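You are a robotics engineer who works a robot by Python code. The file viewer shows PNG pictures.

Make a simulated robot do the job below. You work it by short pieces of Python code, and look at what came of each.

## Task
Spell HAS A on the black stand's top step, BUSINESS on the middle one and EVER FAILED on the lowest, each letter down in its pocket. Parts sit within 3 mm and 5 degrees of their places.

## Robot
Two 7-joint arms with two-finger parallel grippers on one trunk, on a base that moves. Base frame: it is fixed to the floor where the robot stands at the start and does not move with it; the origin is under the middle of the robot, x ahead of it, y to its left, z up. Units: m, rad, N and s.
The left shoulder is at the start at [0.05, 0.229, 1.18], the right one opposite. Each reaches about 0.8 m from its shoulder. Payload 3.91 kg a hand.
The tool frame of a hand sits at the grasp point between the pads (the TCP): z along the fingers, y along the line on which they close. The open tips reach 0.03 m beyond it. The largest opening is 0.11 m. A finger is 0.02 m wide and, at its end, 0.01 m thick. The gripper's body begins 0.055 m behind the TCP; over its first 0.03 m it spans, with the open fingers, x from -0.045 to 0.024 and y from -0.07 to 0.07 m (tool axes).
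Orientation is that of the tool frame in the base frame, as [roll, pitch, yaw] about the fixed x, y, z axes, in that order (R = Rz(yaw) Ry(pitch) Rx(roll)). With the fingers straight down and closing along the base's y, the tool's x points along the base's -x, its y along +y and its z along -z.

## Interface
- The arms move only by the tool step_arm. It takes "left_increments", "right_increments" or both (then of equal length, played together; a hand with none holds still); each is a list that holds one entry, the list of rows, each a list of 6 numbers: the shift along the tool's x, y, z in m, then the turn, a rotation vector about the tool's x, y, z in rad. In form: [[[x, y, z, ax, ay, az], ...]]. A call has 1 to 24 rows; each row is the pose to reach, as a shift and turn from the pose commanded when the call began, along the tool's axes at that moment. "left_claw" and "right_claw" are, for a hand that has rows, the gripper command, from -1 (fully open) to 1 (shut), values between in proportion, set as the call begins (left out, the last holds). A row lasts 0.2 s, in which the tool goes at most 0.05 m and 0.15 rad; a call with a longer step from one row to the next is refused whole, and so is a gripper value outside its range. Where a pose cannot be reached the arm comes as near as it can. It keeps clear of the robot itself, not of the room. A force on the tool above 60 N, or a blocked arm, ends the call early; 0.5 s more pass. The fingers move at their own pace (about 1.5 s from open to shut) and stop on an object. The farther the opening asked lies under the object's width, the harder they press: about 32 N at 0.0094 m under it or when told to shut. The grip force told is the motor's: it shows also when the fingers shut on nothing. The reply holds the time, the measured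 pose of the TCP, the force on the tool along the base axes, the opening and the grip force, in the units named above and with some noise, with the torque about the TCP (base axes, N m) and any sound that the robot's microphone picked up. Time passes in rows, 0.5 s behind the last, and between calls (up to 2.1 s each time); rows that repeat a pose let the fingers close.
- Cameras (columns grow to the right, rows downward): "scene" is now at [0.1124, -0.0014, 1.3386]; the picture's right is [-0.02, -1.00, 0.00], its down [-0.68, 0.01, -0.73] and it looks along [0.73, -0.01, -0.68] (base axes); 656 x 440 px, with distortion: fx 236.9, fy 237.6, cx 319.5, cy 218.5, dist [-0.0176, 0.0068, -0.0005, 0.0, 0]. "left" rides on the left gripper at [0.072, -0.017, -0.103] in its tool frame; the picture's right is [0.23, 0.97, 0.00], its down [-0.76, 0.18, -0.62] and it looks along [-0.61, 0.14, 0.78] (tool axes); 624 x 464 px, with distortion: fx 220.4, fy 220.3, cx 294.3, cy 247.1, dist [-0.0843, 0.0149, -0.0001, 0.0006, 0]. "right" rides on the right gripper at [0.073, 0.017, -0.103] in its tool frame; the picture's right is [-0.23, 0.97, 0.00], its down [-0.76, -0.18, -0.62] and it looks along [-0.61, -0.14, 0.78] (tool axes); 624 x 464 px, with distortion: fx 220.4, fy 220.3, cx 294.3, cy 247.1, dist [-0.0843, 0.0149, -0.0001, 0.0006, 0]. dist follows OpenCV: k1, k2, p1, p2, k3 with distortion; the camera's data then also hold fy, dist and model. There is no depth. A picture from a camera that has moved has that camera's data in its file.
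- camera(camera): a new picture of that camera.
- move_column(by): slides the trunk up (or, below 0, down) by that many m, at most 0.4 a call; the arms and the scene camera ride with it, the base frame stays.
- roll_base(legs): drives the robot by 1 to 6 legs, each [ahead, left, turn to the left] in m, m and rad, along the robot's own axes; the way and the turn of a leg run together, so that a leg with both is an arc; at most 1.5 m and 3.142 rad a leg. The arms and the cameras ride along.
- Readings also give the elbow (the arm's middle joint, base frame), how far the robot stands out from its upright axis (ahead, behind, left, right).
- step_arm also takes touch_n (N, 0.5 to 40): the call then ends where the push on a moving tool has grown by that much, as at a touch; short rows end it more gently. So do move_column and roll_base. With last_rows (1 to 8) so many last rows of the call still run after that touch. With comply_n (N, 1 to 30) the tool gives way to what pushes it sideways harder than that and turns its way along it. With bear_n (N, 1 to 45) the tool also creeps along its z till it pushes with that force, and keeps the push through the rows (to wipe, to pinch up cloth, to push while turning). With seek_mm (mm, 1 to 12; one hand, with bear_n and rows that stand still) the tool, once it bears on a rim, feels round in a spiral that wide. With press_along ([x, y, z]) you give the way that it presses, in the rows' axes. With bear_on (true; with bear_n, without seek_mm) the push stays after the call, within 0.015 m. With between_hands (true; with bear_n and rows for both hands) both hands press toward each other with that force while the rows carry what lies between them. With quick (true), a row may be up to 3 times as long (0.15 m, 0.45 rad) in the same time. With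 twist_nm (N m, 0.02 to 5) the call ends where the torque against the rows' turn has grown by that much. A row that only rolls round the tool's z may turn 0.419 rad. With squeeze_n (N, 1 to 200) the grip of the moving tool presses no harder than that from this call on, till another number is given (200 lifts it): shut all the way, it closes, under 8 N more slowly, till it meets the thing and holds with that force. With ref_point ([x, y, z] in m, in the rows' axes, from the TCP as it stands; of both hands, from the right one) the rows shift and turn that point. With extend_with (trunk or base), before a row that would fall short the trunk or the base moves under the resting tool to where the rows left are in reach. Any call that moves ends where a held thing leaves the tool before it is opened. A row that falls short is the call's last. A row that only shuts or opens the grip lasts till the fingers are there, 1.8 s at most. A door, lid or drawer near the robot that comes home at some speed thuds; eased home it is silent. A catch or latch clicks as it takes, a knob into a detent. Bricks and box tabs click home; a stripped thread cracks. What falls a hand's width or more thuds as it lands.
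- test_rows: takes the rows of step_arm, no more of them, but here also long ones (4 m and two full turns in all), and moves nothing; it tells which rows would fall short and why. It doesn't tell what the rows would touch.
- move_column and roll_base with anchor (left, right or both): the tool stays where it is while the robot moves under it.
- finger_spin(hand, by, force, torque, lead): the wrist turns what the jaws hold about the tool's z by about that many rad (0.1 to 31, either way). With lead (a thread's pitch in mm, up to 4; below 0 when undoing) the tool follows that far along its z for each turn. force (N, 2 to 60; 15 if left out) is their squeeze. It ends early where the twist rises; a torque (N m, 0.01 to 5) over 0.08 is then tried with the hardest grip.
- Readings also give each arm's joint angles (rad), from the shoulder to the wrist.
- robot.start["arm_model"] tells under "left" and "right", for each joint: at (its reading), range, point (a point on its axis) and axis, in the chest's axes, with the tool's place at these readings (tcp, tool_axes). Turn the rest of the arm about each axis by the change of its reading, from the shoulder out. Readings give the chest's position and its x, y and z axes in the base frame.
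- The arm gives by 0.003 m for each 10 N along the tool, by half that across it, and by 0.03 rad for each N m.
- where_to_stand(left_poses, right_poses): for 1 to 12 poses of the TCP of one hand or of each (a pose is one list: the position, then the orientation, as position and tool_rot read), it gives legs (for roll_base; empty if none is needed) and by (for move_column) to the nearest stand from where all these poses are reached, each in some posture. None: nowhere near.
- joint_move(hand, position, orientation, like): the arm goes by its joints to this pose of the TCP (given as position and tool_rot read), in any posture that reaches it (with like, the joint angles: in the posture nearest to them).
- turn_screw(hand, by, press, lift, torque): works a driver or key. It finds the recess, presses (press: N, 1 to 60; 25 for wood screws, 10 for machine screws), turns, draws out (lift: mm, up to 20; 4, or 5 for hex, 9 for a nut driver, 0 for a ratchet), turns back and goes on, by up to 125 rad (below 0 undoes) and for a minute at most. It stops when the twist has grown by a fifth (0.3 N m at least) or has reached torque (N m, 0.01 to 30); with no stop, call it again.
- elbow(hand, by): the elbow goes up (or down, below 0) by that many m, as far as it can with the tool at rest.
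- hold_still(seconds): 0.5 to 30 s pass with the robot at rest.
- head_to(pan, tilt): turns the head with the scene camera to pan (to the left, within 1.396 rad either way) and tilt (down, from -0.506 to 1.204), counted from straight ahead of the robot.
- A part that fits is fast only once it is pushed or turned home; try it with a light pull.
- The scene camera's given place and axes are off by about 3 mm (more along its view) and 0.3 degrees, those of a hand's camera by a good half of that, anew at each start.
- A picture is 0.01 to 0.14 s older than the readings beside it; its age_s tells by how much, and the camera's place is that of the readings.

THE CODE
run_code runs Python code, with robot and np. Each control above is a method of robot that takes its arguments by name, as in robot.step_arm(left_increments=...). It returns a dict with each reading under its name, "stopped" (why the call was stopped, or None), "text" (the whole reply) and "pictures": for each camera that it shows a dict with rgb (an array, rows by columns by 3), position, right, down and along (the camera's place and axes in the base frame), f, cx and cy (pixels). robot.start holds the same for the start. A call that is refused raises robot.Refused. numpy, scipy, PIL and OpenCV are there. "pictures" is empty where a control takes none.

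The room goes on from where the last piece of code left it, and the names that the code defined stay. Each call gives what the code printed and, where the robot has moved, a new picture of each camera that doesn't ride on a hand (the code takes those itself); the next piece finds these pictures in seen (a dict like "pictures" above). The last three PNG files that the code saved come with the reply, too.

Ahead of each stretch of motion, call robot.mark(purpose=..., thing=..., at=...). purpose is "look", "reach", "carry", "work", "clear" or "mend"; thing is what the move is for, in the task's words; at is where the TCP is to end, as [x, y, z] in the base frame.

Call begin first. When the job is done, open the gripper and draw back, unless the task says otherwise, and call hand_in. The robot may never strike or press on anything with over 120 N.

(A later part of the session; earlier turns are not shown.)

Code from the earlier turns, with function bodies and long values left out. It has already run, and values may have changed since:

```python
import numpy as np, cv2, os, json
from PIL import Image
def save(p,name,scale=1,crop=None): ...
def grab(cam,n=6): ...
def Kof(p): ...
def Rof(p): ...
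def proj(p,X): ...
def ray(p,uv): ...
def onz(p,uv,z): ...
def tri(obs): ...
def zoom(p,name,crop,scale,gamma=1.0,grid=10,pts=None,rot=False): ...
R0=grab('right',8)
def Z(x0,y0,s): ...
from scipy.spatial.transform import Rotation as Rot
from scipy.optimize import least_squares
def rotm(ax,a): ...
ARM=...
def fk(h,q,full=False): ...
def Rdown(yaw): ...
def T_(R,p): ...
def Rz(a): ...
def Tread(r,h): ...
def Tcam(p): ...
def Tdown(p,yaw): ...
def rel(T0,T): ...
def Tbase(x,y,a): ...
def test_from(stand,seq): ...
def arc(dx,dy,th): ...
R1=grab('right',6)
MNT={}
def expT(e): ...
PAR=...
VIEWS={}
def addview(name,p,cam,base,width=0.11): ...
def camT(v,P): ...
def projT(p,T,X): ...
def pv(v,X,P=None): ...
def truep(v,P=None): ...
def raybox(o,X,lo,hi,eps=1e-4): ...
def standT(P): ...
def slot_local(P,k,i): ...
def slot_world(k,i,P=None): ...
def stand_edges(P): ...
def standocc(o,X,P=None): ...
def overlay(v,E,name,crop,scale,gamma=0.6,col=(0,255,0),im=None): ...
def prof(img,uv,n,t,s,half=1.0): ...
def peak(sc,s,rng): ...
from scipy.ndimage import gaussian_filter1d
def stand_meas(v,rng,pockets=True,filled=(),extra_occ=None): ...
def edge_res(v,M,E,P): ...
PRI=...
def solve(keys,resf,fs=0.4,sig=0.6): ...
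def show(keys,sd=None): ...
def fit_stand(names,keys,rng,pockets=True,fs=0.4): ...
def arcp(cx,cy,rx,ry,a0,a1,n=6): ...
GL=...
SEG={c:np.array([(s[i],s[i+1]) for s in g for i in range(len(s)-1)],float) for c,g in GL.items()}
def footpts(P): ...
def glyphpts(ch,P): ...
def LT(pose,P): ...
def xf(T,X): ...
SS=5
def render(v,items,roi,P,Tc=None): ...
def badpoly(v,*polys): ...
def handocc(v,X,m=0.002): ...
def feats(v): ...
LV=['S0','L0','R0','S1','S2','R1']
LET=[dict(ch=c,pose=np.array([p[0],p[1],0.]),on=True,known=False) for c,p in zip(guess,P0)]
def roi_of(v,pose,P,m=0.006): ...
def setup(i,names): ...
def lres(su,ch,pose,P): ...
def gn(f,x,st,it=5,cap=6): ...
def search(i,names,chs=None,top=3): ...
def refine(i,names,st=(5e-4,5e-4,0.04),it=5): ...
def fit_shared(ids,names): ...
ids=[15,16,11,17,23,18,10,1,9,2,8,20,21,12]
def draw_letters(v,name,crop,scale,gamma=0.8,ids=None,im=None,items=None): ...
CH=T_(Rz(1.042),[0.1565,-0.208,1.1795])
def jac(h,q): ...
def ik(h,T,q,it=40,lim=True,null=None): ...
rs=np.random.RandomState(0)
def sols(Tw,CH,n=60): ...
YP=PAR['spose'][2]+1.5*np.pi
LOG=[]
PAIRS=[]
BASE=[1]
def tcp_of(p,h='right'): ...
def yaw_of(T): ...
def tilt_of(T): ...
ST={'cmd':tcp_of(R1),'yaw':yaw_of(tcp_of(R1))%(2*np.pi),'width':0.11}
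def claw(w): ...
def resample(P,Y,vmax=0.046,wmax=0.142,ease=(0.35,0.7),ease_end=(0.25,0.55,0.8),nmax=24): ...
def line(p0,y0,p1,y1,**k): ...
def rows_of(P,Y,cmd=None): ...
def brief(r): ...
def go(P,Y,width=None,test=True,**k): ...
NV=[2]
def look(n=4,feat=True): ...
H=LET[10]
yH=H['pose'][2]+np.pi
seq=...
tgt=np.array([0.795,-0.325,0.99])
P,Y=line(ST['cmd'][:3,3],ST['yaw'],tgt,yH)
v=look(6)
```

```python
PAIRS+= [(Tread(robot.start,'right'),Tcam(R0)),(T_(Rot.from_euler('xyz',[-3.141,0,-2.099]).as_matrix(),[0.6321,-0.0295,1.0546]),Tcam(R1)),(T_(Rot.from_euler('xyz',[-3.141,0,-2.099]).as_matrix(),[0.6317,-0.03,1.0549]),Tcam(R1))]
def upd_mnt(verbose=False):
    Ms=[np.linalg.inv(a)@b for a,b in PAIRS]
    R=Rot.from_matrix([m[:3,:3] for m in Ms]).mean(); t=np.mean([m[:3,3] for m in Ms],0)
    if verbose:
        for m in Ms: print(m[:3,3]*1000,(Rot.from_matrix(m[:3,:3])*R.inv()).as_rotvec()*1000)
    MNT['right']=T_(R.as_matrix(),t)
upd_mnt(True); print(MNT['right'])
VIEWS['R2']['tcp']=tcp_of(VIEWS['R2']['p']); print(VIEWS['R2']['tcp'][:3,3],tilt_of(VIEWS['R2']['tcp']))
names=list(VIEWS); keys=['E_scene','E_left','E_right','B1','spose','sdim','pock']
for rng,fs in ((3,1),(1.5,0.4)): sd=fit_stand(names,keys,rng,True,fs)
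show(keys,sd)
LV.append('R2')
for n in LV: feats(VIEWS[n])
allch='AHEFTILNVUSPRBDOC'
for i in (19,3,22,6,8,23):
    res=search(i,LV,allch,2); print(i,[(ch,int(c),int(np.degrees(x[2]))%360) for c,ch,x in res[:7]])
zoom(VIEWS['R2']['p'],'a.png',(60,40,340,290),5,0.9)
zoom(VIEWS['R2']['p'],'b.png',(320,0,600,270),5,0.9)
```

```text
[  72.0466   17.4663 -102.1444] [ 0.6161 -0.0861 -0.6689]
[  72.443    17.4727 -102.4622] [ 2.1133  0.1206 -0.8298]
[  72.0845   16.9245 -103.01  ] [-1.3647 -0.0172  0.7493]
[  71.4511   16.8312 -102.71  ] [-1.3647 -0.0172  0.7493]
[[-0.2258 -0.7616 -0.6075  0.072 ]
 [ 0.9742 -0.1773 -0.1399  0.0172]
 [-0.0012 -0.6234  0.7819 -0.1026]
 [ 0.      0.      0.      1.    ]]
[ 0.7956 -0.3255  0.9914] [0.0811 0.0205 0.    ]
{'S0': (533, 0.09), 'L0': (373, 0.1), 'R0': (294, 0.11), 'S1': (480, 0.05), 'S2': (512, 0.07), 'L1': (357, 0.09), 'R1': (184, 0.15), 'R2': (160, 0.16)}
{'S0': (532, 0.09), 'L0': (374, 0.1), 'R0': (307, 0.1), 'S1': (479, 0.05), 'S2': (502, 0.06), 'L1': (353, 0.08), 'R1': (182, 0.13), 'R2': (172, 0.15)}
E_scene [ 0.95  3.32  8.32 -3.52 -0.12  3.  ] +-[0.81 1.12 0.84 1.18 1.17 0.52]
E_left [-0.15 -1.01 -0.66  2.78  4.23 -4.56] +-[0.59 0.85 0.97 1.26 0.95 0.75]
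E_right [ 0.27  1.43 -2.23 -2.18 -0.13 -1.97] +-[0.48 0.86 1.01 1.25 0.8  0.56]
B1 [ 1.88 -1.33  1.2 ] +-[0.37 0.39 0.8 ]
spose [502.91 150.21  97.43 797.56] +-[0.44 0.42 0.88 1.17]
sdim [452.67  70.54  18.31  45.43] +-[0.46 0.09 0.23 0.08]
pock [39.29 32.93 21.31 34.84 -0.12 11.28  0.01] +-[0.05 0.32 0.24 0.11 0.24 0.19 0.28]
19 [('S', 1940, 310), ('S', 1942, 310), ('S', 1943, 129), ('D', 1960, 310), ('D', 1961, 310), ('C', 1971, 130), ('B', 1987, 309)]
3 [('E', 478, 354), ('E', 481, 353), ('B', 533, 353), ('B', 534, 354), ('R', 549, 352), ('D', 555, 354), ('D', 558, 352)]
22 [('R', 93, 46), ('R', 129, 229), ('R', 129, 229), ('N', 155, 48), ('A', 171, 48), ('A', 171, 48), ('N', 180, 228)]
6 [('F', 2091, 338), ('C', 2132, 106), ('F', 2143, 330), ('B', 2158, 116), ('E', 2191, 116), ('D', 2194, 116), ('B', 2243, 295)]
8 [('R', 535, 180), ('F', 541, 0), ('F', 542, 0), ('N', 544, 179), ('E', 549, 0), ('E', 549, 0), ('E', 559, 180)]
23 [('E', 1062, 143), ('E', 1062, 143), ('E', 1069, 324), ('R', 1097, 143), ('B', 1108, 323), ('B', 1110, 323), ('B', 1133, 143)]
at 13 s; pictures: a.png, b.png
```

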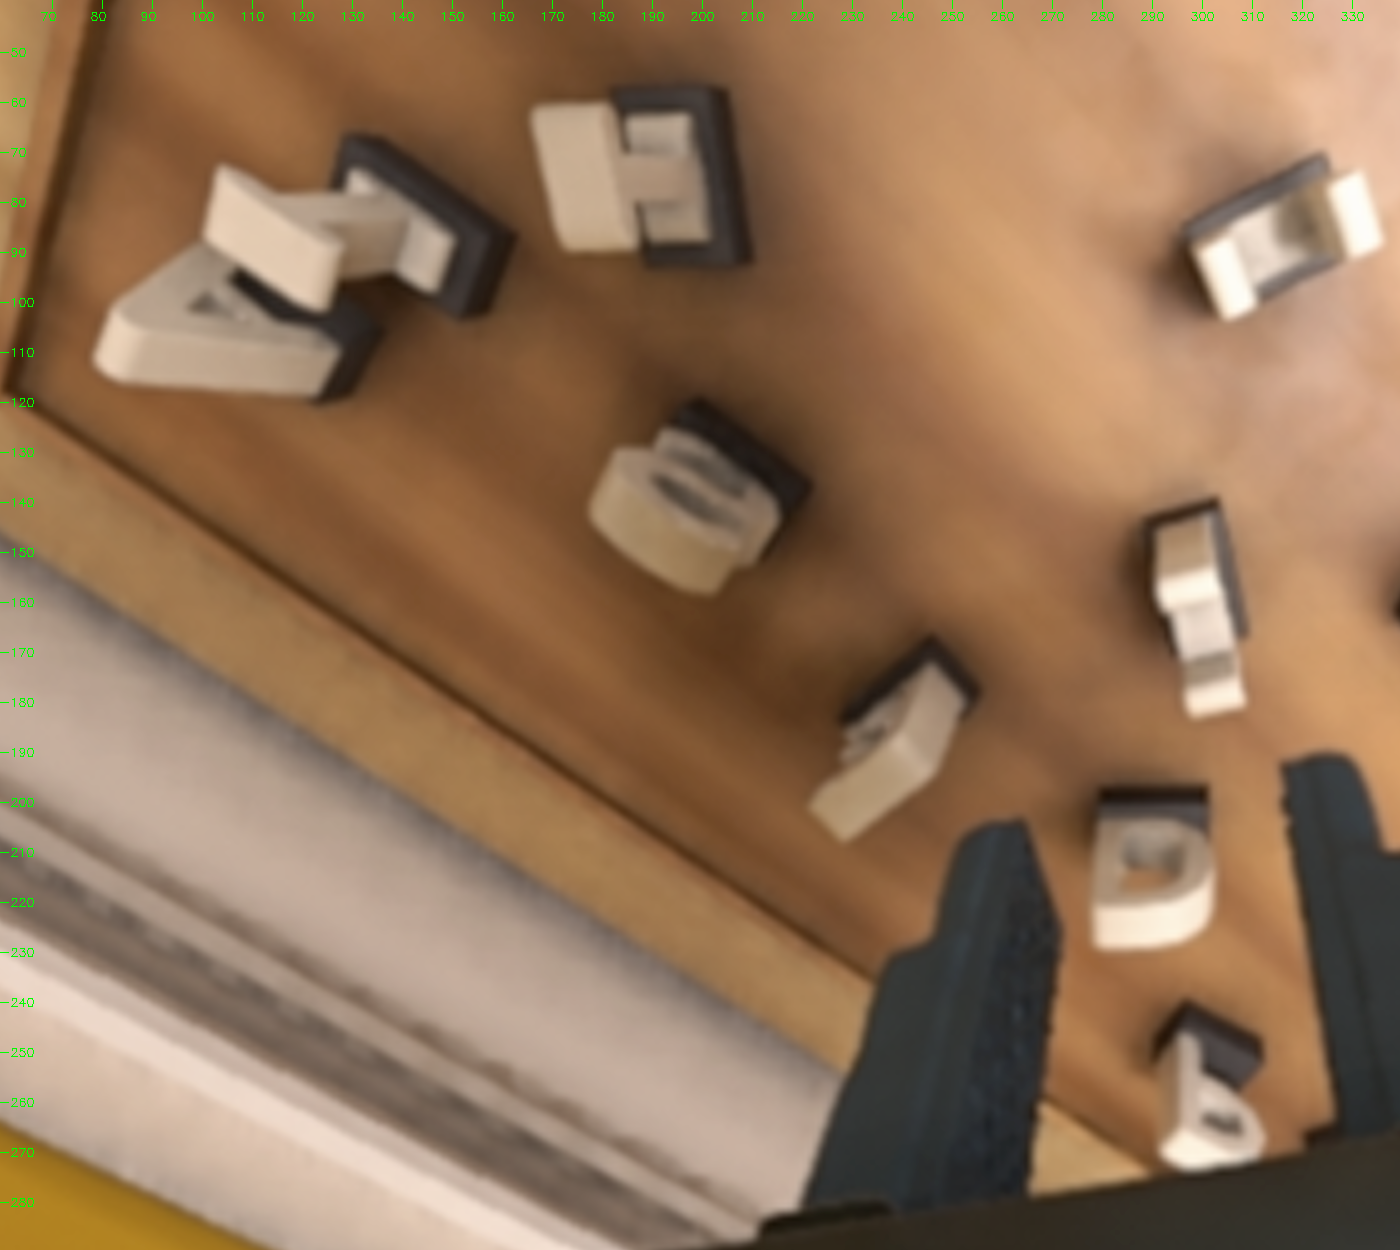

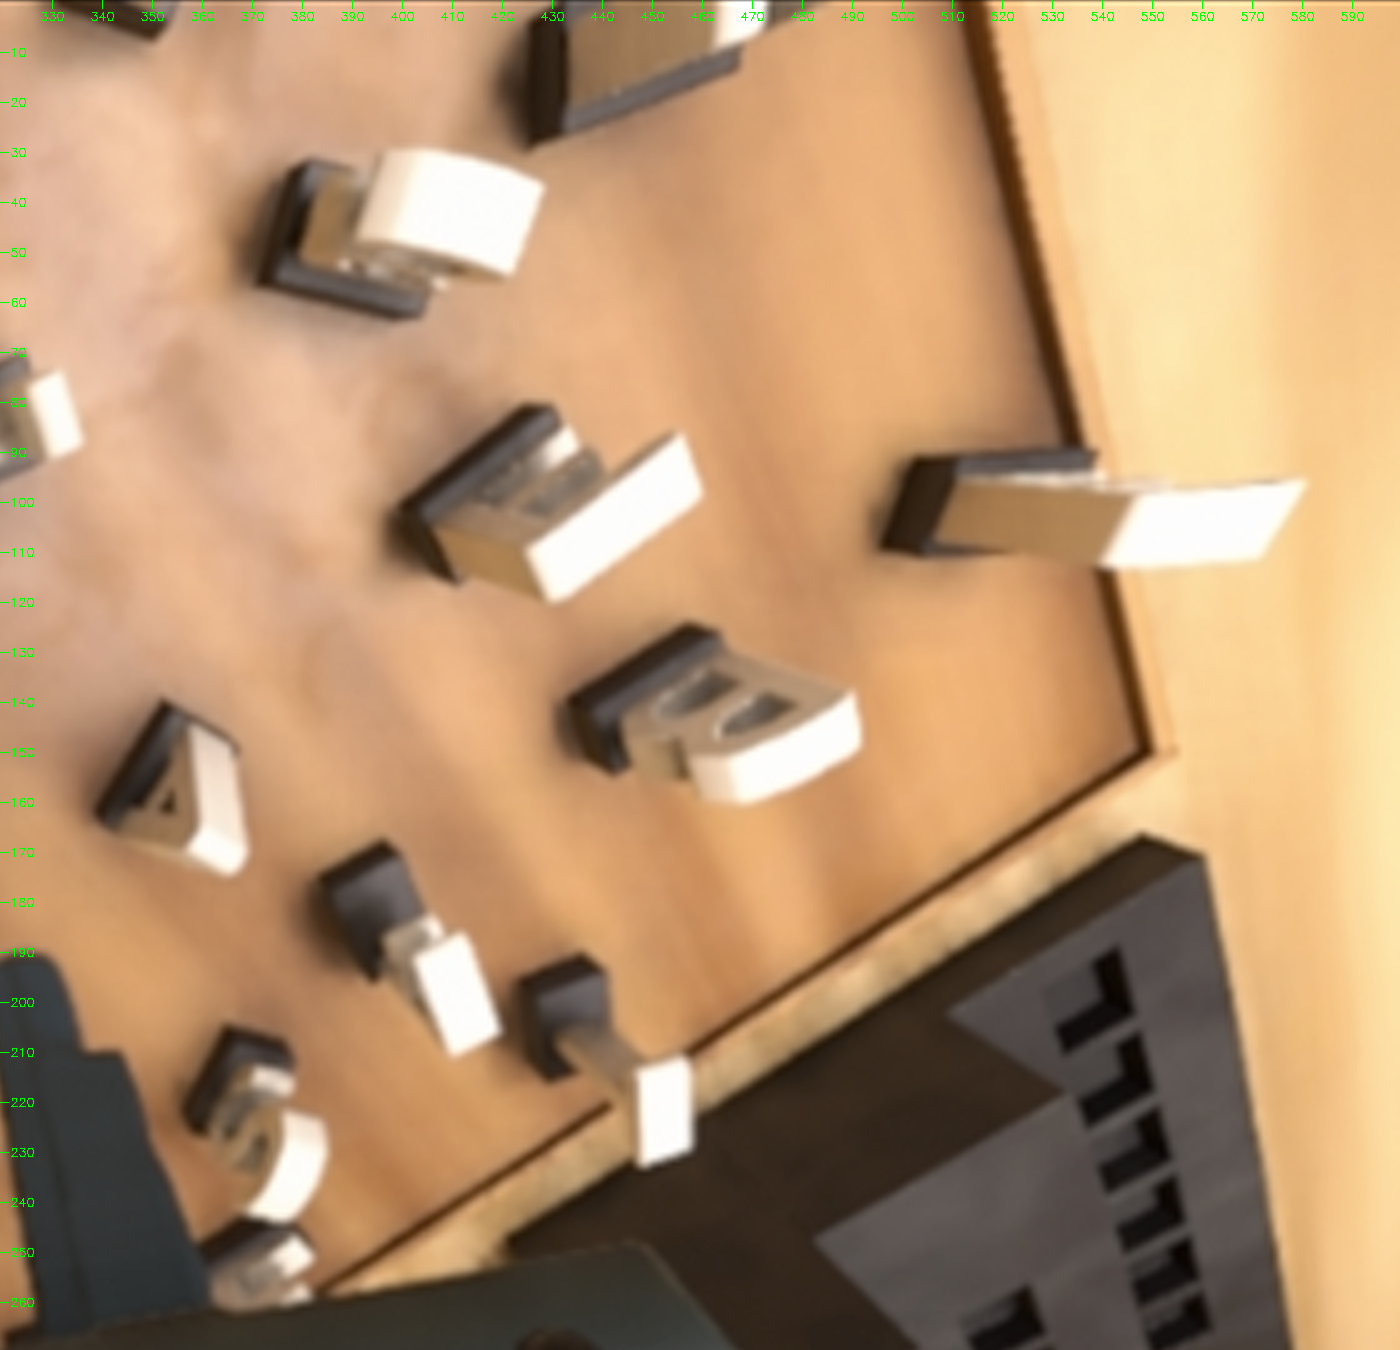

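```python
LET[19].update(ch='S',pose=np.array([0.6591,-0.3474,np.radians(310)])); LET[3].update(ch='E',pose=np.array([0.8783,-0.3478,np.radians(354)])); LET[6]['pose'][2]=np.radians(108); LET[8]['pose'][2]=np.pi
FE=[(0,1),(1,2),(2,3),(3,0),(4,5),(5,6),(6,7),(7,4),(0,4),(1,5),(2,6),(3,7)]
def let_edges(ch,P):
    f=footpts(P); E=[f[list(e)] for e in FE]
    hw,hh,sr,th,b0=P['glyph']; s=SEG[ch]*[hw,hh]+[0,P['foot'][2]+b0]; d=s[:,1]-s[:,0]; d/=np.linalg.norm(d,axis=1,keepdims=True); n=np.c_[-d[:,1],d[:,0]]
    G=[]
    for sg in (1,-1):
        q=s+sg*sr*n[:,None,:]
        for y in (-th/2,th/2): G.append(np.stack([q[...,0],np.full(q.shape[:2],y),q[...,1]],-1))
    return np.concatenate([np.array(E)]+G)
def classmap(v,items,roi,Tc):
    x0,y0,x1,y1=roi; im=np.zeros(((y1-y0)*SS,(x1-x0)*SS),np.uint8)
    def fill(uv,c):
        q=np.int32(np.clip(((uv-[x0,y0]+.5)*SS-.5),-4000,4000)*16); cv2.fillConvexPoly(im,cv2.convexHull(q),c,cv2.LINE_8,4)
    for own,ch,T in sorted(items,key=lambda it:-np.linalg.norm(it[2][:2,3]-Tc[:2,3])):
        cc=(T[:3,3]-Tc[:3,3])@Tc[:3,:3]
        if cc[2]<0.02 or np.hypot(cc[0],cc[1])>2.3*cc[2]: continue
        fill(projT(v['p'],Tc,xf(T,footpts(PAR))),1 if own else 3)
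        g=glyphpts(ch,PAR); uv=projT(v['p'],Tc,xf(T,g.reshape(-1,3))).reshape(len(g),-1,2)
        for u in uv: fill(u,2 if own else 3)
    return im
def let_meas(v,ch,T,others=(),rng=2.0,bgdark=False,glyph=True):
    Tc=camT(v,PAR); H,W=v['g'].shape; E=xf(T,let_edges(ch,PAR)); cc=(E.reshape(-1,3)-Tc[:3,3])@Tc[:3,:3]
    if (cc[:,2]<0.02).any() or (np.hypot(cc[:,0],cc[:,1])/cc[:,2]).max()>2.2: return np.zeros((0,9))
    uvE=pv(v,E.reshape(-1,3)); roi=tuple(int(a) for a in np.r_[np.floor(uvE.min(0))-8,np.ceil(uvE.max(0))+8]); uvE=uvE.reshape(-1,2,2)
    if roi[2]<10 or roi[3]<10 or roi[0]>W-10 or roi[1]>H-10: return np.zeros((0,9))
    cm=classmap(v,[(1,ch,T)]+[(0,c,t) for c,t in others],roi,Tc)
    def cls(uv):
        q=np.int32(np.round((uv-np.array(roi[:2])+.5)*SS-.5)); return cm[np.clip(q[:,1],0,cm.shape[0]-1),np.clip(q[:,0],0,cm.shape[1]-1)]
    idx=[];ts=[]
    for e in range(len(E) if glyph else 12):
        L=np.linalg.norm(uvE[e,1]-uvE[e,0])
        if L<3: continue
        m=min(1.8/L,0.5) if e<12 else min(1.0/L,0.5); k=max(1,int(L*(1-2*m)/1.7)+1); t=np.linspace(m,1-m,k) if k>1 else np.array([.5]); idx+=[e]*k; ts+=list(t)
    if not idx: return np.zeros((0,9))
    idx=np.array(idx); ts=np.array(ts); X=E[idx,0]+(E[idx,1]-E[idx,0])*ts[:,None]; uv=pv(v,X)
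    tg=uvE[idx,1]-uvE[idx,0]; tg/=np.linalg.norm(tg,axis=1,keepdims=True); n=np.c_[-tg[:,1],tg[:,0]]
    own=np.where(idx<12,1,2); n*=np.where(cls(uv+0.6*n)==own,1,-1)[:,None]  # n points inside
    mm=2.2 if v['cam']=='right' else 1.5
    ci,ci2,co,co2=cls(uv+0.5*n),cls(uv+mm*n),cls(uv-0.5*n),cls(uv-mm*n)
    ok=(ci==own)&(ci2==own)&(co==co2)&((co==0)|((own==2)&(co==1)))
    ok&=(uv[:,0]>3)&(uv[:,0]<W-4)&(uv[:,1]>3)&(uv[:,1]<H-4)&~handocc(v,X)&~standocc(Tc[:3,3],X)
    if 'bad' in v: ok&=~v['bad'][np.clip(uv[:,1].astype(int),0,H-1),np.clip(uv[:,0].astype(int),0,W-1)]
    if not ok.any(): return np.zeros((0,9))
    idx,ts,uv,n,tg,own,co=[a[ok] for a in (idx,ts,uv,n,tg,own,co)]
    s=np.arange(-rng-3,rng+3.01,0.25)
    d=[gaussian_filter1d(prof(v['f'][...,c],uv,n,tg,s,0.7),2.0,axis=1,order=1)*4 for c in range(3)]
    mag=np.sqrt(d[0]**2+d[1]**2+d[2]**2)/1.7
    if bgdark: sc=np.where((own==1)[:,None],mag,(d[0]+d[1]+d[2])/3)
    else: sc=np.where((own==1)[:,None],-d[0],np.where((co==1)[:,None],(d[0]+d[1]+d[2])/3,np.where(d[2]-0.45*d[0]>0,mag,0)))
    off,val,good=peak(sc,s,rng); good&=val>(2 if bgdark else 5)
    wt=np.where(own==1,1.0,0.5)
    return np.c_[idx,idx,np.zeros(len(idx)),ts,uv+off[:,None]*n,n,wt][good]
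def others_of(i,v):
    return [(l['ch'],LT(l['pose'],PAR)) for j,l in enumerate(LET) if j!=i and ('present' not in v or j in v['present']) and np.linalg.norm(l['pose'][:2]-LET[i]['pose'][:2])<0.2]
def meas_letter(i,names,rng):
    l=LET[i]; out=[]
    for n in names:
        v=VIEWS[n]
        if 'present' in v and i not in v['present']: continue
        if v.get('skip') and i in v['skip']: continue
        M=let_meas(v,l['ch'],LT(l['pose'],PAR),others_of(i,v),rng)
        if len(M): out.append((v,M))
    return out
def rob(r,fs): return np.sign(r)*fs*np.sqrt(np.log1p((r/fs)**2))
def fit_letter(i,names,sched=((3,1.2),(2,0.6),(1.5,0.4)),verbose=False):
    l=LET[i]; p0=l['pose'].copy(); El=let_edges(l['ch'],PAR)
    for rng,fs in sched:
        ms=meas_letter(i,names,rng)
        if sum(len(M) for v,M in ms)<8: return None
        def f(d):
            E=xf(LT(l['pose']+d*[1e-3,1e-3,0.05],PAR),El)
            return np.r_[np.concatenate([rob(edge_res(v,M,E,PAR),fs)*M[:,8] for v,M in ms]),0.1*d]
        s=least_squares(f,np.zeros(3),method='lm'); l['pose']=l['pose']+s.x*[1e-3,1e-3,0.05]
    E=xf(LT(l['pose'],PAR),El); r=np.concatenate([edge_res(v,M,E,PAR) for v,M in ms]); sd=0.6*np.sqrt(np.diag(np.linalg.inv(s.jac.T@s.jac)))*[1,1,2.9]
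    if verbose: print(i,l['ch'],np.round(l['pose'][:2]*1000,1),round(np.degrees(l['pose'][2])%360,1),'d',np.round((l['pose']-p0)*[1000,1000,57.3],1),'n',len(r),'med',round(float(np.median(np.abs(r))),2),'sd',np.round(sd,2))
    return sd
def joint(ids,lnames,snames,keys,rng=1.5,fs=0.4,its=3):
    # Gauss-Newton with the letters' poses eliminated block by block
    ms={i:meas_letter(i,lnames,rng) for i in ids}; ms={i:m for i,m in ms.items() if sum(len(M) for v,M in m)>10}
    Ms={n:stand_meas(VIEWS[n],rng,True,VIEWS[n].get('filled',()),VIEWS[n].get('occ')) for n in snames}; Ms={n:M for n,M in Ms.items() if len(M)}
    sz=np.cumsum([0]+[len(PAR[k]) for k in keys]); ng=sz[-1]
    def un(x):
        P=dict(PAR)
        for k,a,b in zip(keys,sz[:-1],sz[1:]): P[k]=x[a:b]
        return P
    def allres(P,dp=np.zeros(3)):
        E=stand_edges(P); o=[edge_res(VIEWS[n],M,E,P) for n,M in Ms.items()]; Ec={}
        for i,m in ms.items():
            ch=LET[i]['ch']
            if ch not in Ec: Ec[ch]=let_edges(ch,P)
            E=xf(LT(LET[i]['pose']+dp,P),Ec[ch]); o+=[edge_res(v,M,E,P) for v,M in m]
        return np.concatenate(o)
    own=np.concatenate([np.full(len(M),-1) for M in Ms.values()]+[np.full(len(M),j) for j,m in enumerate(ms.values()) for v,M in m])
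    w0=np.concatenate([np.ones(len(M)) for M in Ms.values()]+[M[:,8] for m in ms.values() for v,M in m])
    x=np.concatenate([PAR[k] for k in keys]); r=allres(PAR); J=np.zeros((len(r),ng+3*len(ms)))
    for a in range(ng): J[:,a]=(allres(un(x+1e-5*np.eye(ng)[a]))-r)/1e-5
    for a in range(3):
        col=(allres(PAR,1e-5*np.eye(3)[a])-r)/1e-5; sel=own>=0; J[np.where(sel)[0],ng+3*own[sel]+a]=col[sel]
    m0=np.concatenate([PRI[k][0] if k in PRI else PAR[k] for k in keys]); iv=np.r_[np.concatenate([1/PRI[k][1]**2 if k in PRI else np.full(len(PAR[k]),1/0.02**2) for k in keys]),np.tile([1e4,1e4,25],len(ms))]
    d=np.zeros(J.shape[1]); off=np.r_[x-m0,np.zeros(3*len(ms))]
    for _ in range(10):
        e=r+J@d; w=w0**2/(1+(e/fs)**2)/0.6**2; A=J.T@(J*w[:,None])+np.diag(iv); d=-np.linalg.solve(A,J.T@(w*r)+iv*off)
    PAR.update({k:np.array(a) for k,a in un(x+d[:ng]).items()})
    for j,i in enumerate(ms): LET[i]['pose']=LET[i]['pose']+d[ng+3*j:ng+3*j+3]
    sd=np.sqrt(np.diag(np.linalg.inv(A)))*1000; e=r+J@d
    print('med stand %.3f letters %.3f'%(np.median(np.abs(e[own<0])) if (own<0).any() else 0,np.median(np.abs(e[own>=0])) if (own>=0).any() else 0),len(e))
    return {k:sd[a:b] for k,a,b in zip(keys,sz[:-1],sz[1:])}
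PAR['foot']=np.array([0.0303,0.0185,0.013]); PAR['ztray']=np.array([0.801])
for i in range(24): refine(i,LV)
for i in range(24): fit_letter(i,LV)
KEYS=['E_scene','E_left','E_right','B1','spose','sdim','pock','ztray','foot','glyph']
for it in range(4):
    sd=joint(range(24),LV,list(VIEWS),KEYS,2.0 if it<2 else 1.5)
    for i in range(24): fit_letter(i,LV,verbose=it==3)
show(KEYS,sd)
draw_letters(VIEWS['R2'],'a.png',(60,40,340,290),5,0.9)
draw_letters(VIEWS['R2'],'b.png',(320,0,600,270),5,0.9)
draw_letters(VIEWS['L0'],'c.png',(0,90,230,290),6)
```

```text
med stand 0.091 letters 0.160 5920
med stand 0.095 letters 0.157 6210
med stand 0.096 letters 0.153 6179
med stand 0.096 letters 0.154 6184
0 A [ 880.1 -126.4] 345.1 d [-0.   0.  -0.2] n 111 med 0.22 sd [0.76 0.25 1.29]
1 P [ 891.3 -197. ] 105.8 d [-0.  0. -0.] n 153 med 0.16 sd [0.21 0.21 1.4 ]
2 D [ 850.  -271.2] 140.1 d [ 0.  0. -0.] n 186 med 0.14 sd [0.18 0.15 0.62]
3 E [ 875.1 -342.2] 355.4 d [ 0. -0.  0.] n 107 med 0.14 sd [0.2  0.13 0.81]
4 S [ 865.  -409.6] 99.1 d [-0.  0. -0.] n 64 med 0.17 sd [0.18 0.26 1.19]
5 A [ 912.5 -503.1] 91.7 d [-0.  0. -0.] n 77 med 0.11 sd [0.4  0.19 1.99]
6 I [ 874.  -489.5] 100.5 d [ 0. -0. -0.] n 91 med 0.1 sd [0.13 0.14 0.77]
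7 I [ 823.  -453.9] 48.0 d [ 0.   0.  -0.1] n 103 med 0.18 sd [0.14 0.15 0.8 ]
8 E [ 803.  -120.6] 182.1 d [-0.  -0.   0.1] n 150 med 0.21 sd [0.41 0.17 1.09]
9 S [ 775.8 -181.5] 33.8 d [ 0.  0. -0.] n 94 med 0.1 sd [0.2  0.18 1.16]
10 H [ 795.5 -317.2] 63.9 d [-0. -0.  0.] n 262 med 0.14 sd [0.1  0.12 0.64]
11 A [ 744.7 -273.3] 22.2 d [ 0. -0. -0.] n 217 med 0.15 sd [0.14 0.11 0.78]
12 U [ 737.7 -363.9] 163.2 d [-0.  0. -0.] n 112 med 0.26 sd [0.35 0.15 0.69]
13 S [ 732.  -490.3] 30.4 d [-0.  -0.  -0.3] n 48 med 0.14 sd [0.4  0.53 2.12]
14 V [ 742.4 -554. ] 62.6 d [ 0.  0. -0.] n 10 med 0.03 sd [2.83 5.34 5.06]
15 T [ 687.9 -137.7] 75.2 d [ 0.  -0.   0.1] n 216 med 0.15 sd [0.15 0.16 0.91]
16 F [ 717.8 -205.1] 264.2 d [-0. -0.  0.] n 192 med 0.13 sd [0.14 0.15 0.84]
17 B [ 638.3 -212.8] 356.5 d [-0. -0.  0.] n 245 med 0.14 sd [0.14 0.1  0.61]
18 E [ 652.9 -280.6] 180.8 d [-0.  0. -0.] n 167 med 0.15 sd [0.17 0.11 0.64]
19 S [ 655.8 -340.7] 310.3 d [ 0. -0.  0.] n 83 med 0.11 sd [0.13 0.14 0.58]
20 L [ 661.8 -409.5] 215.3 d [-0.  -0.   0.1] n 83 med 0.19 sd [0.26 0.3  1.53]
21 N [ 600.5 -334.7] 158.6 d [-0.  0. -0.] n 192 med 0.21 sd [0.16 0.1  0.39]
22 R [ 601.1 -477.8] 49.3 d [-0. -0. -0.] n 75 med 0.11 sd [0.29 0.34 1.93]
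23 E [ 559.7 -207. ] 144.6 d [-0. -0.  0.] n 226 med 0.17 sd [0.16 0.13 0.51]
E_scene [ 0.93  3.8   8.25 -2.5  -0.63  1.98] +-[0.43 0.91 0.81 0.66 0.56 0.31]
E_left [-0.47 -0.89 -0.66  3.51  6.54 -5.34] +-[0.4  0.79 0.94 0.94 0.61 0.44]
E_right [ 0.8   0.9  -2.74 -3.13  0.42 -1.81] +-[0.33 0.76 0.91 0.76 0.37 0.25]
B1 [ 1.84 -1.21  0.96] +-[0.27 0.26 0.46]
spose [502.32 149.98  98.42 798.38] +-[0.29 0.32 0.57 1.14]
sdim [452.3   70.32  18.51  45.39] +-[0.39 0.07 0.21 0.07]
pock [39.26 32.08 21.27 34.76  0.49 11.4   0.06] +-[0.05 0.23 0.21 0.1  0.2  0.18 0.26]
ztray [804.42] +-[1.12]
foot [32.09 19.92 14.01] +-[0.1  0.09 0.21]
glyph [11.86 39.4   3.74 12.11  3.49] +-[0.13 0.45 0.11 0.16 0.37]
at 13 s; pictures: a.png, b.png, c.png
```

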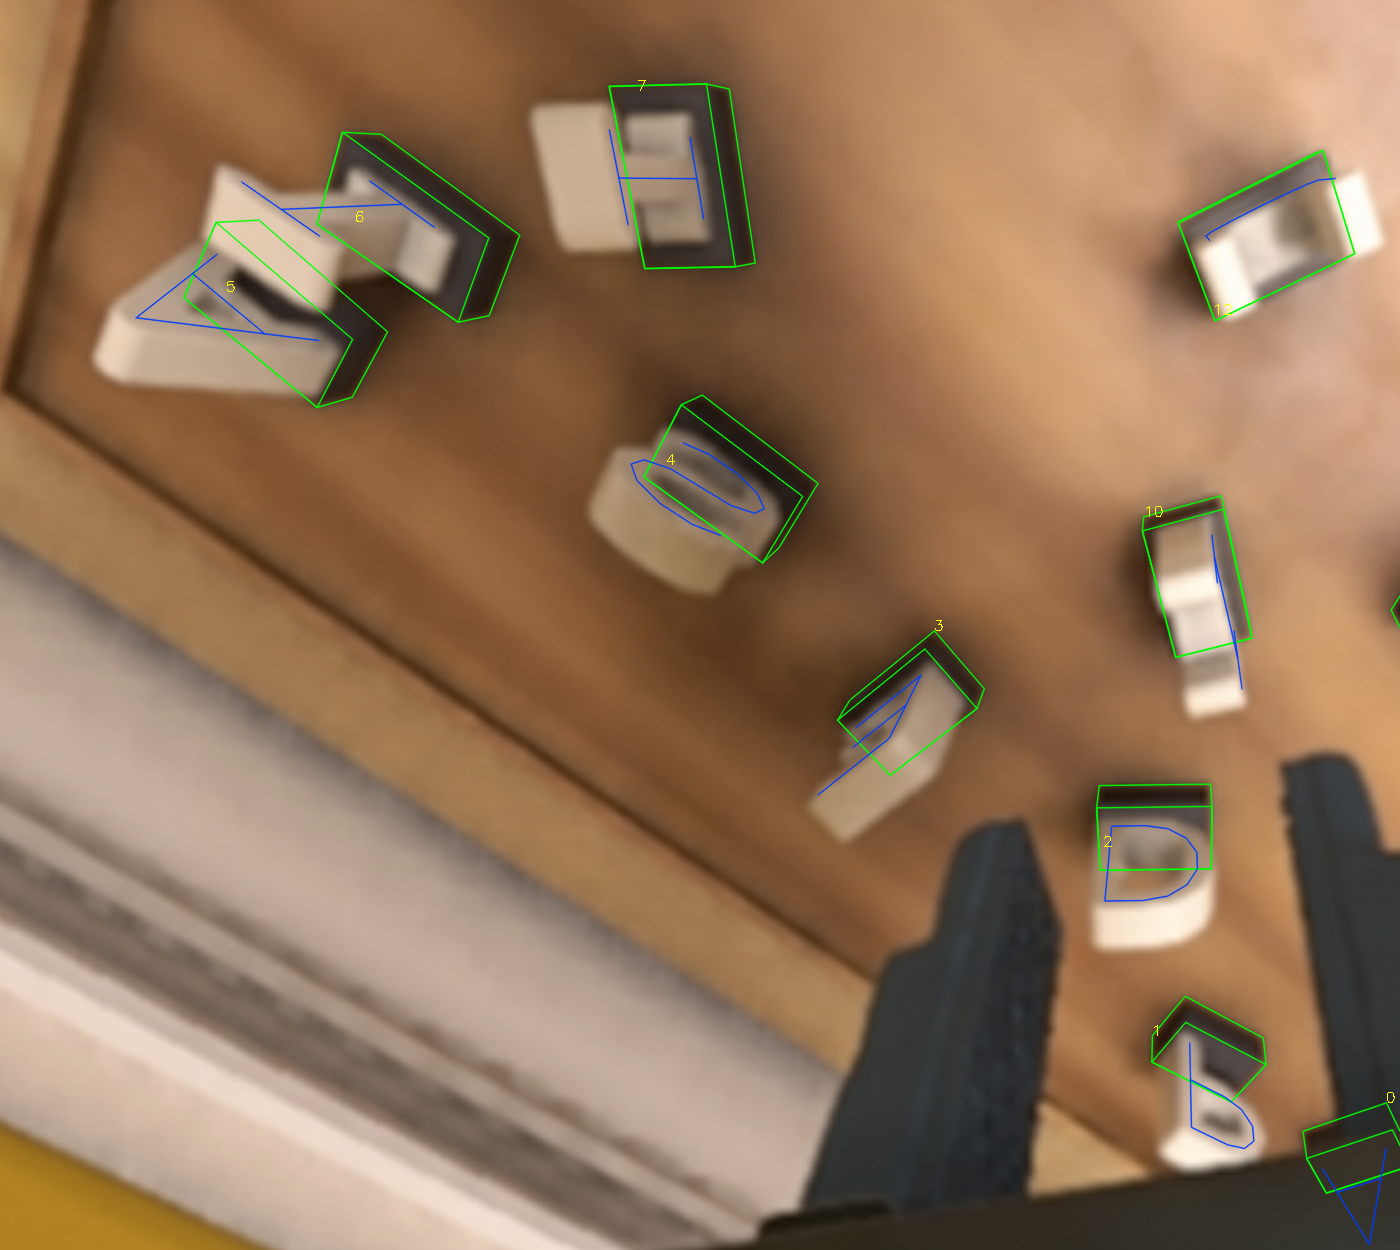

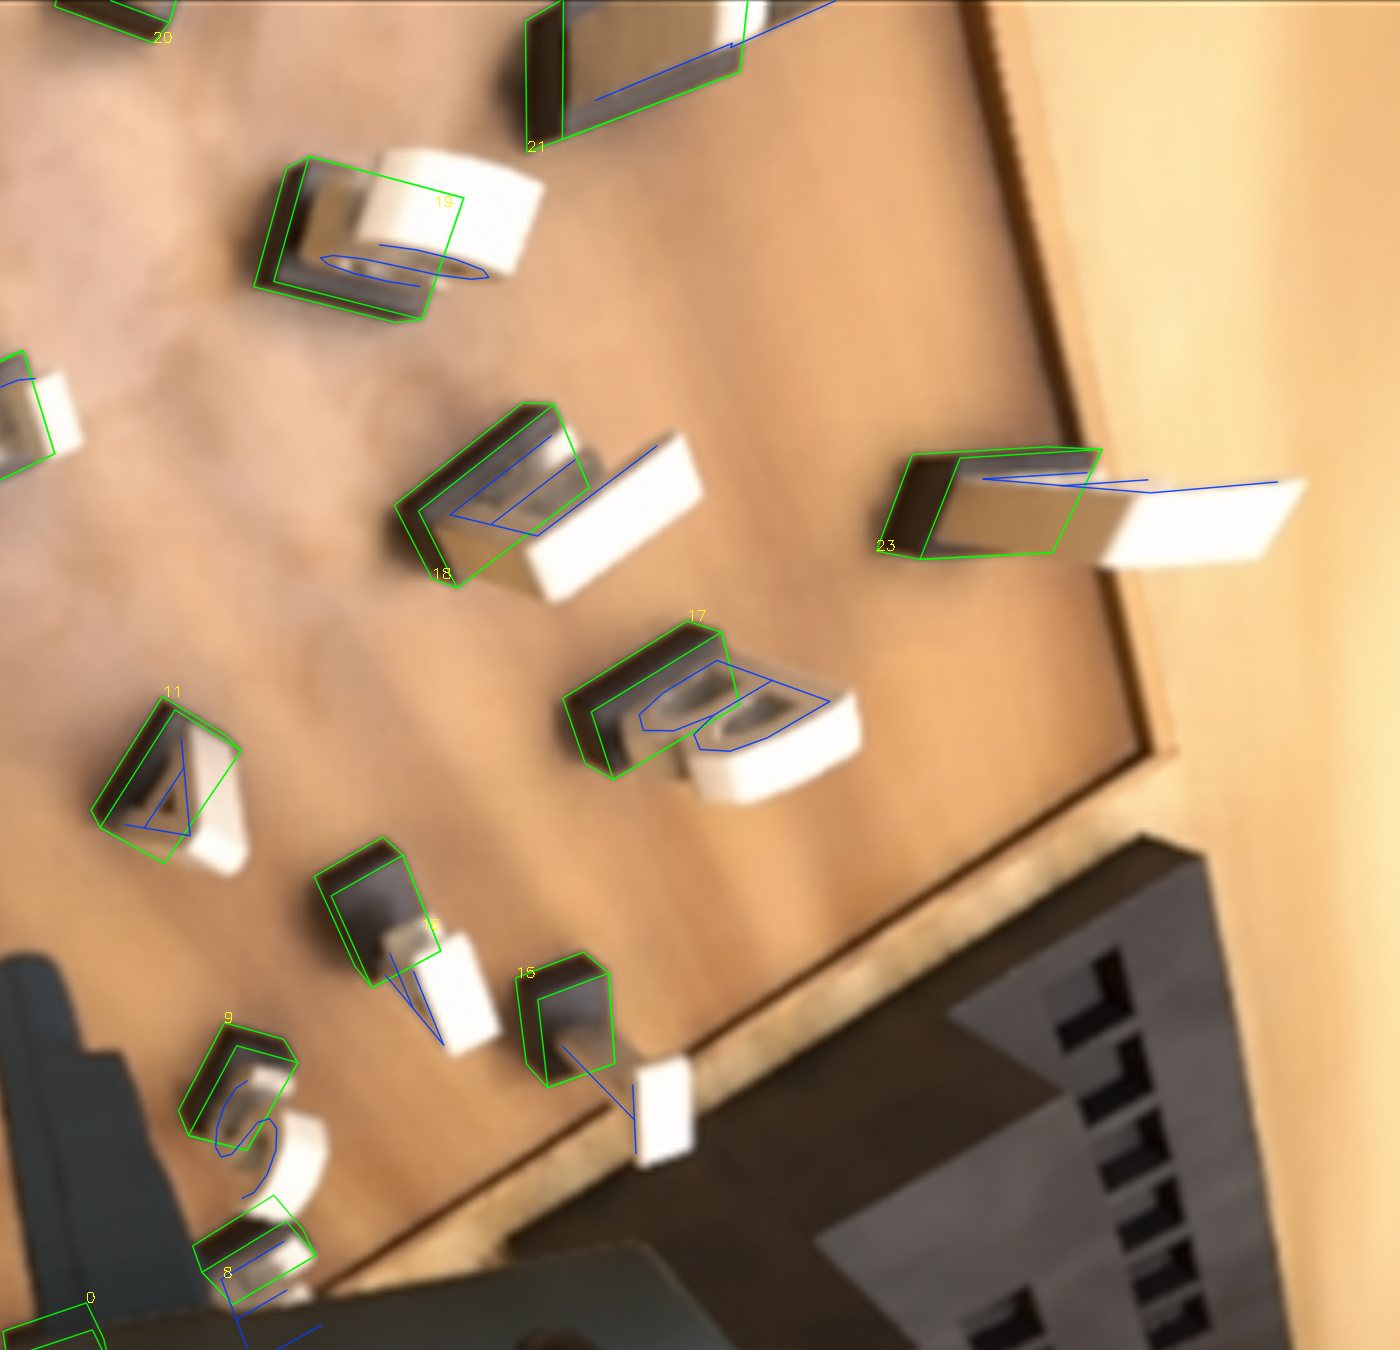

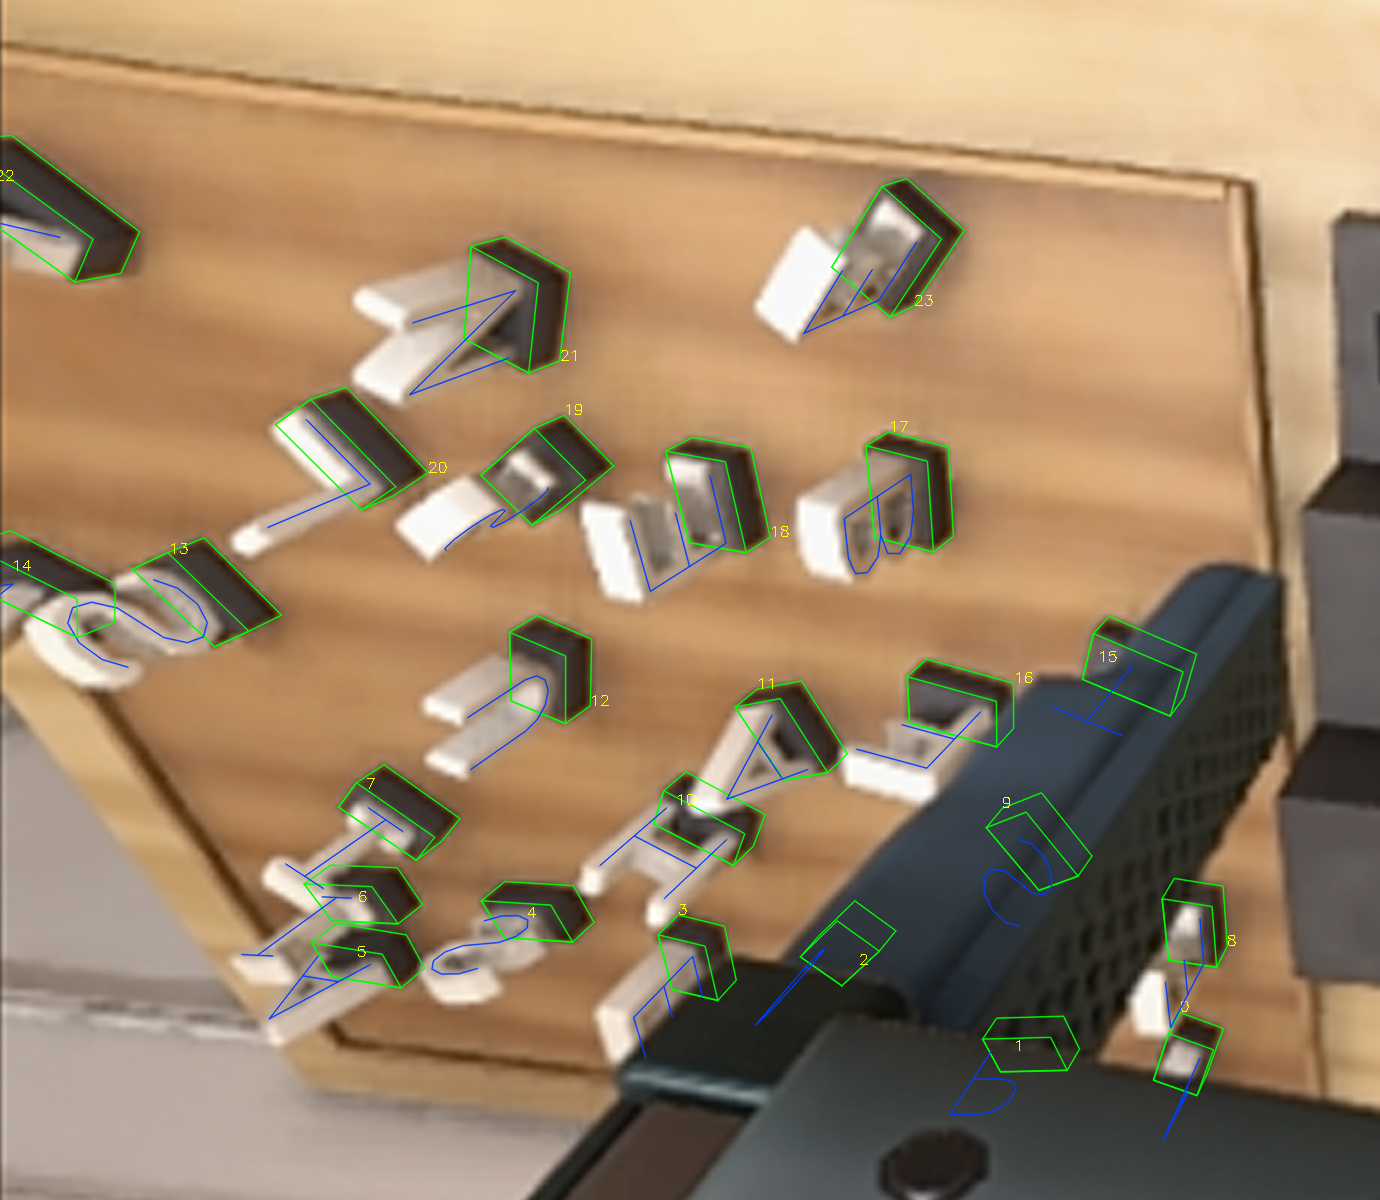

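```python
def look(n=4,feat=False,held=None):
    p=grab('right',n); name='R%d'%NV[0]; NV[0]+=1; v=addview(name,p,'right',BASE[0],ST['width']); del p['all']
    v['present']={i for i,l in enumerate(LET) if l['on']}; v['name']=name; v['filled']=set(FILLED); v['held']=held
    PAIRS.append((Tread(ST['r'],'right'),Tcam(p))); upd_mnt(); T=tcp_of(p); v['tcp']=T
    print(name,'tcp',np.round(T[:3,3]*1000,1),'yaw %.2f'%(np.degrees(yaw_of(T))%360),'tcp-cmd mm',np.round((T[:3,3]-ST['cmd'][:3,3])*1000,2),'rot deg',np.round(np.degrees(Rot.from_matrix(T[:3,:3]@ST['cmd'][:3,:3].T).as_rotvec()),2))
    ST['aim']=ST['cmd']; ST['cmd']=T; ST['yaw']+=(yaw_of(T)-ST['yaw']+np.pi)%(2*np.pi)-np.pi
    if feat: feats(v)
    return v
FILLED={}
def BT(P=None):
    P=PAR if P is None else P; b=P['B%d'%BASE[0]]; c=np.array([0.65,-0.1,0]); return T_(Rz(b[2]),c-Rz(b[2])@c+[b[0],b[1],0])
def to_rob(T): return np.linalg.inv(BT())@T     # from the fitted map to the robot's readings
def near(a,ref): return ref+(a-ref+np.pi)%(2*np.pi)-np.pi
GRIP={'dz':0.063,'dy':0.0,'dyaw':0.0}
def grasp_pose(i,flip,dx=0.0):
    T=to_rob(LT(LET[i]['pose'],PAR)); yw=yaw_of(T)+np.pi*flip+GRIP['dyaw']; R=Rdown(yw)
    return T[:3,3]+T[:3,0]*dx+[0,0,GRIP['dz']]-R[:,1]*GRIP['dy'],yw
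ST['cmd']=VIEWS['R2']['tcp']
g,yw=grasp_pose(10,1); yw=near(yw,ST['yaw']); print(g,np.degrees(yw))
P,Y=line(ST['cmd'][:3,3],ST['yaw'],g+[0,0,0.042],yw)
r=go(P,Y)
v=look(feat=True); LV.append(v['name'])
p0=LET[10]['pose'].copy(); fit_letter(10,[v['name']],verbose=True); LET[10]['pose']=p0
draw_letters(v,'a.png',(180,60,440,300),5,0.9); save(v['p'],'r.png',2)
```

```text
[ 0.7934 -0.3162  0.8674] 243.86336845450856
t 13.8 stop None pos [0.7923, -0.3164, 0.9095] F [-0.4, 0.0, -0.6] M [0.0, -0.01, 0.0] w 0.0335 g 0.1 
  q [0.539, 1.993, -1.218, 1.759, 1.873, -0.909, -0.337] elb [0.6017, -0.4703, 1.2787] chest [0.1562, -0.2081, 1.18]
  >> right joints allow a turn about the tool's z of: [3.84, -2.618]
R3 tcp [ 794.4 -316.3  910.3] yaw 244.01 tcp-cmd mm [ 1.01 -0.14  0.89] rot deg [-0.28 -0.37  0.15]
10 H [ 796.6 -316.2] 63.7 d [ 1.1  1.  -0.2] n 76 med 0.16 sd [0.13 0.14 0.57]
at 14 s; pictures: scene, a.png, r.png
```

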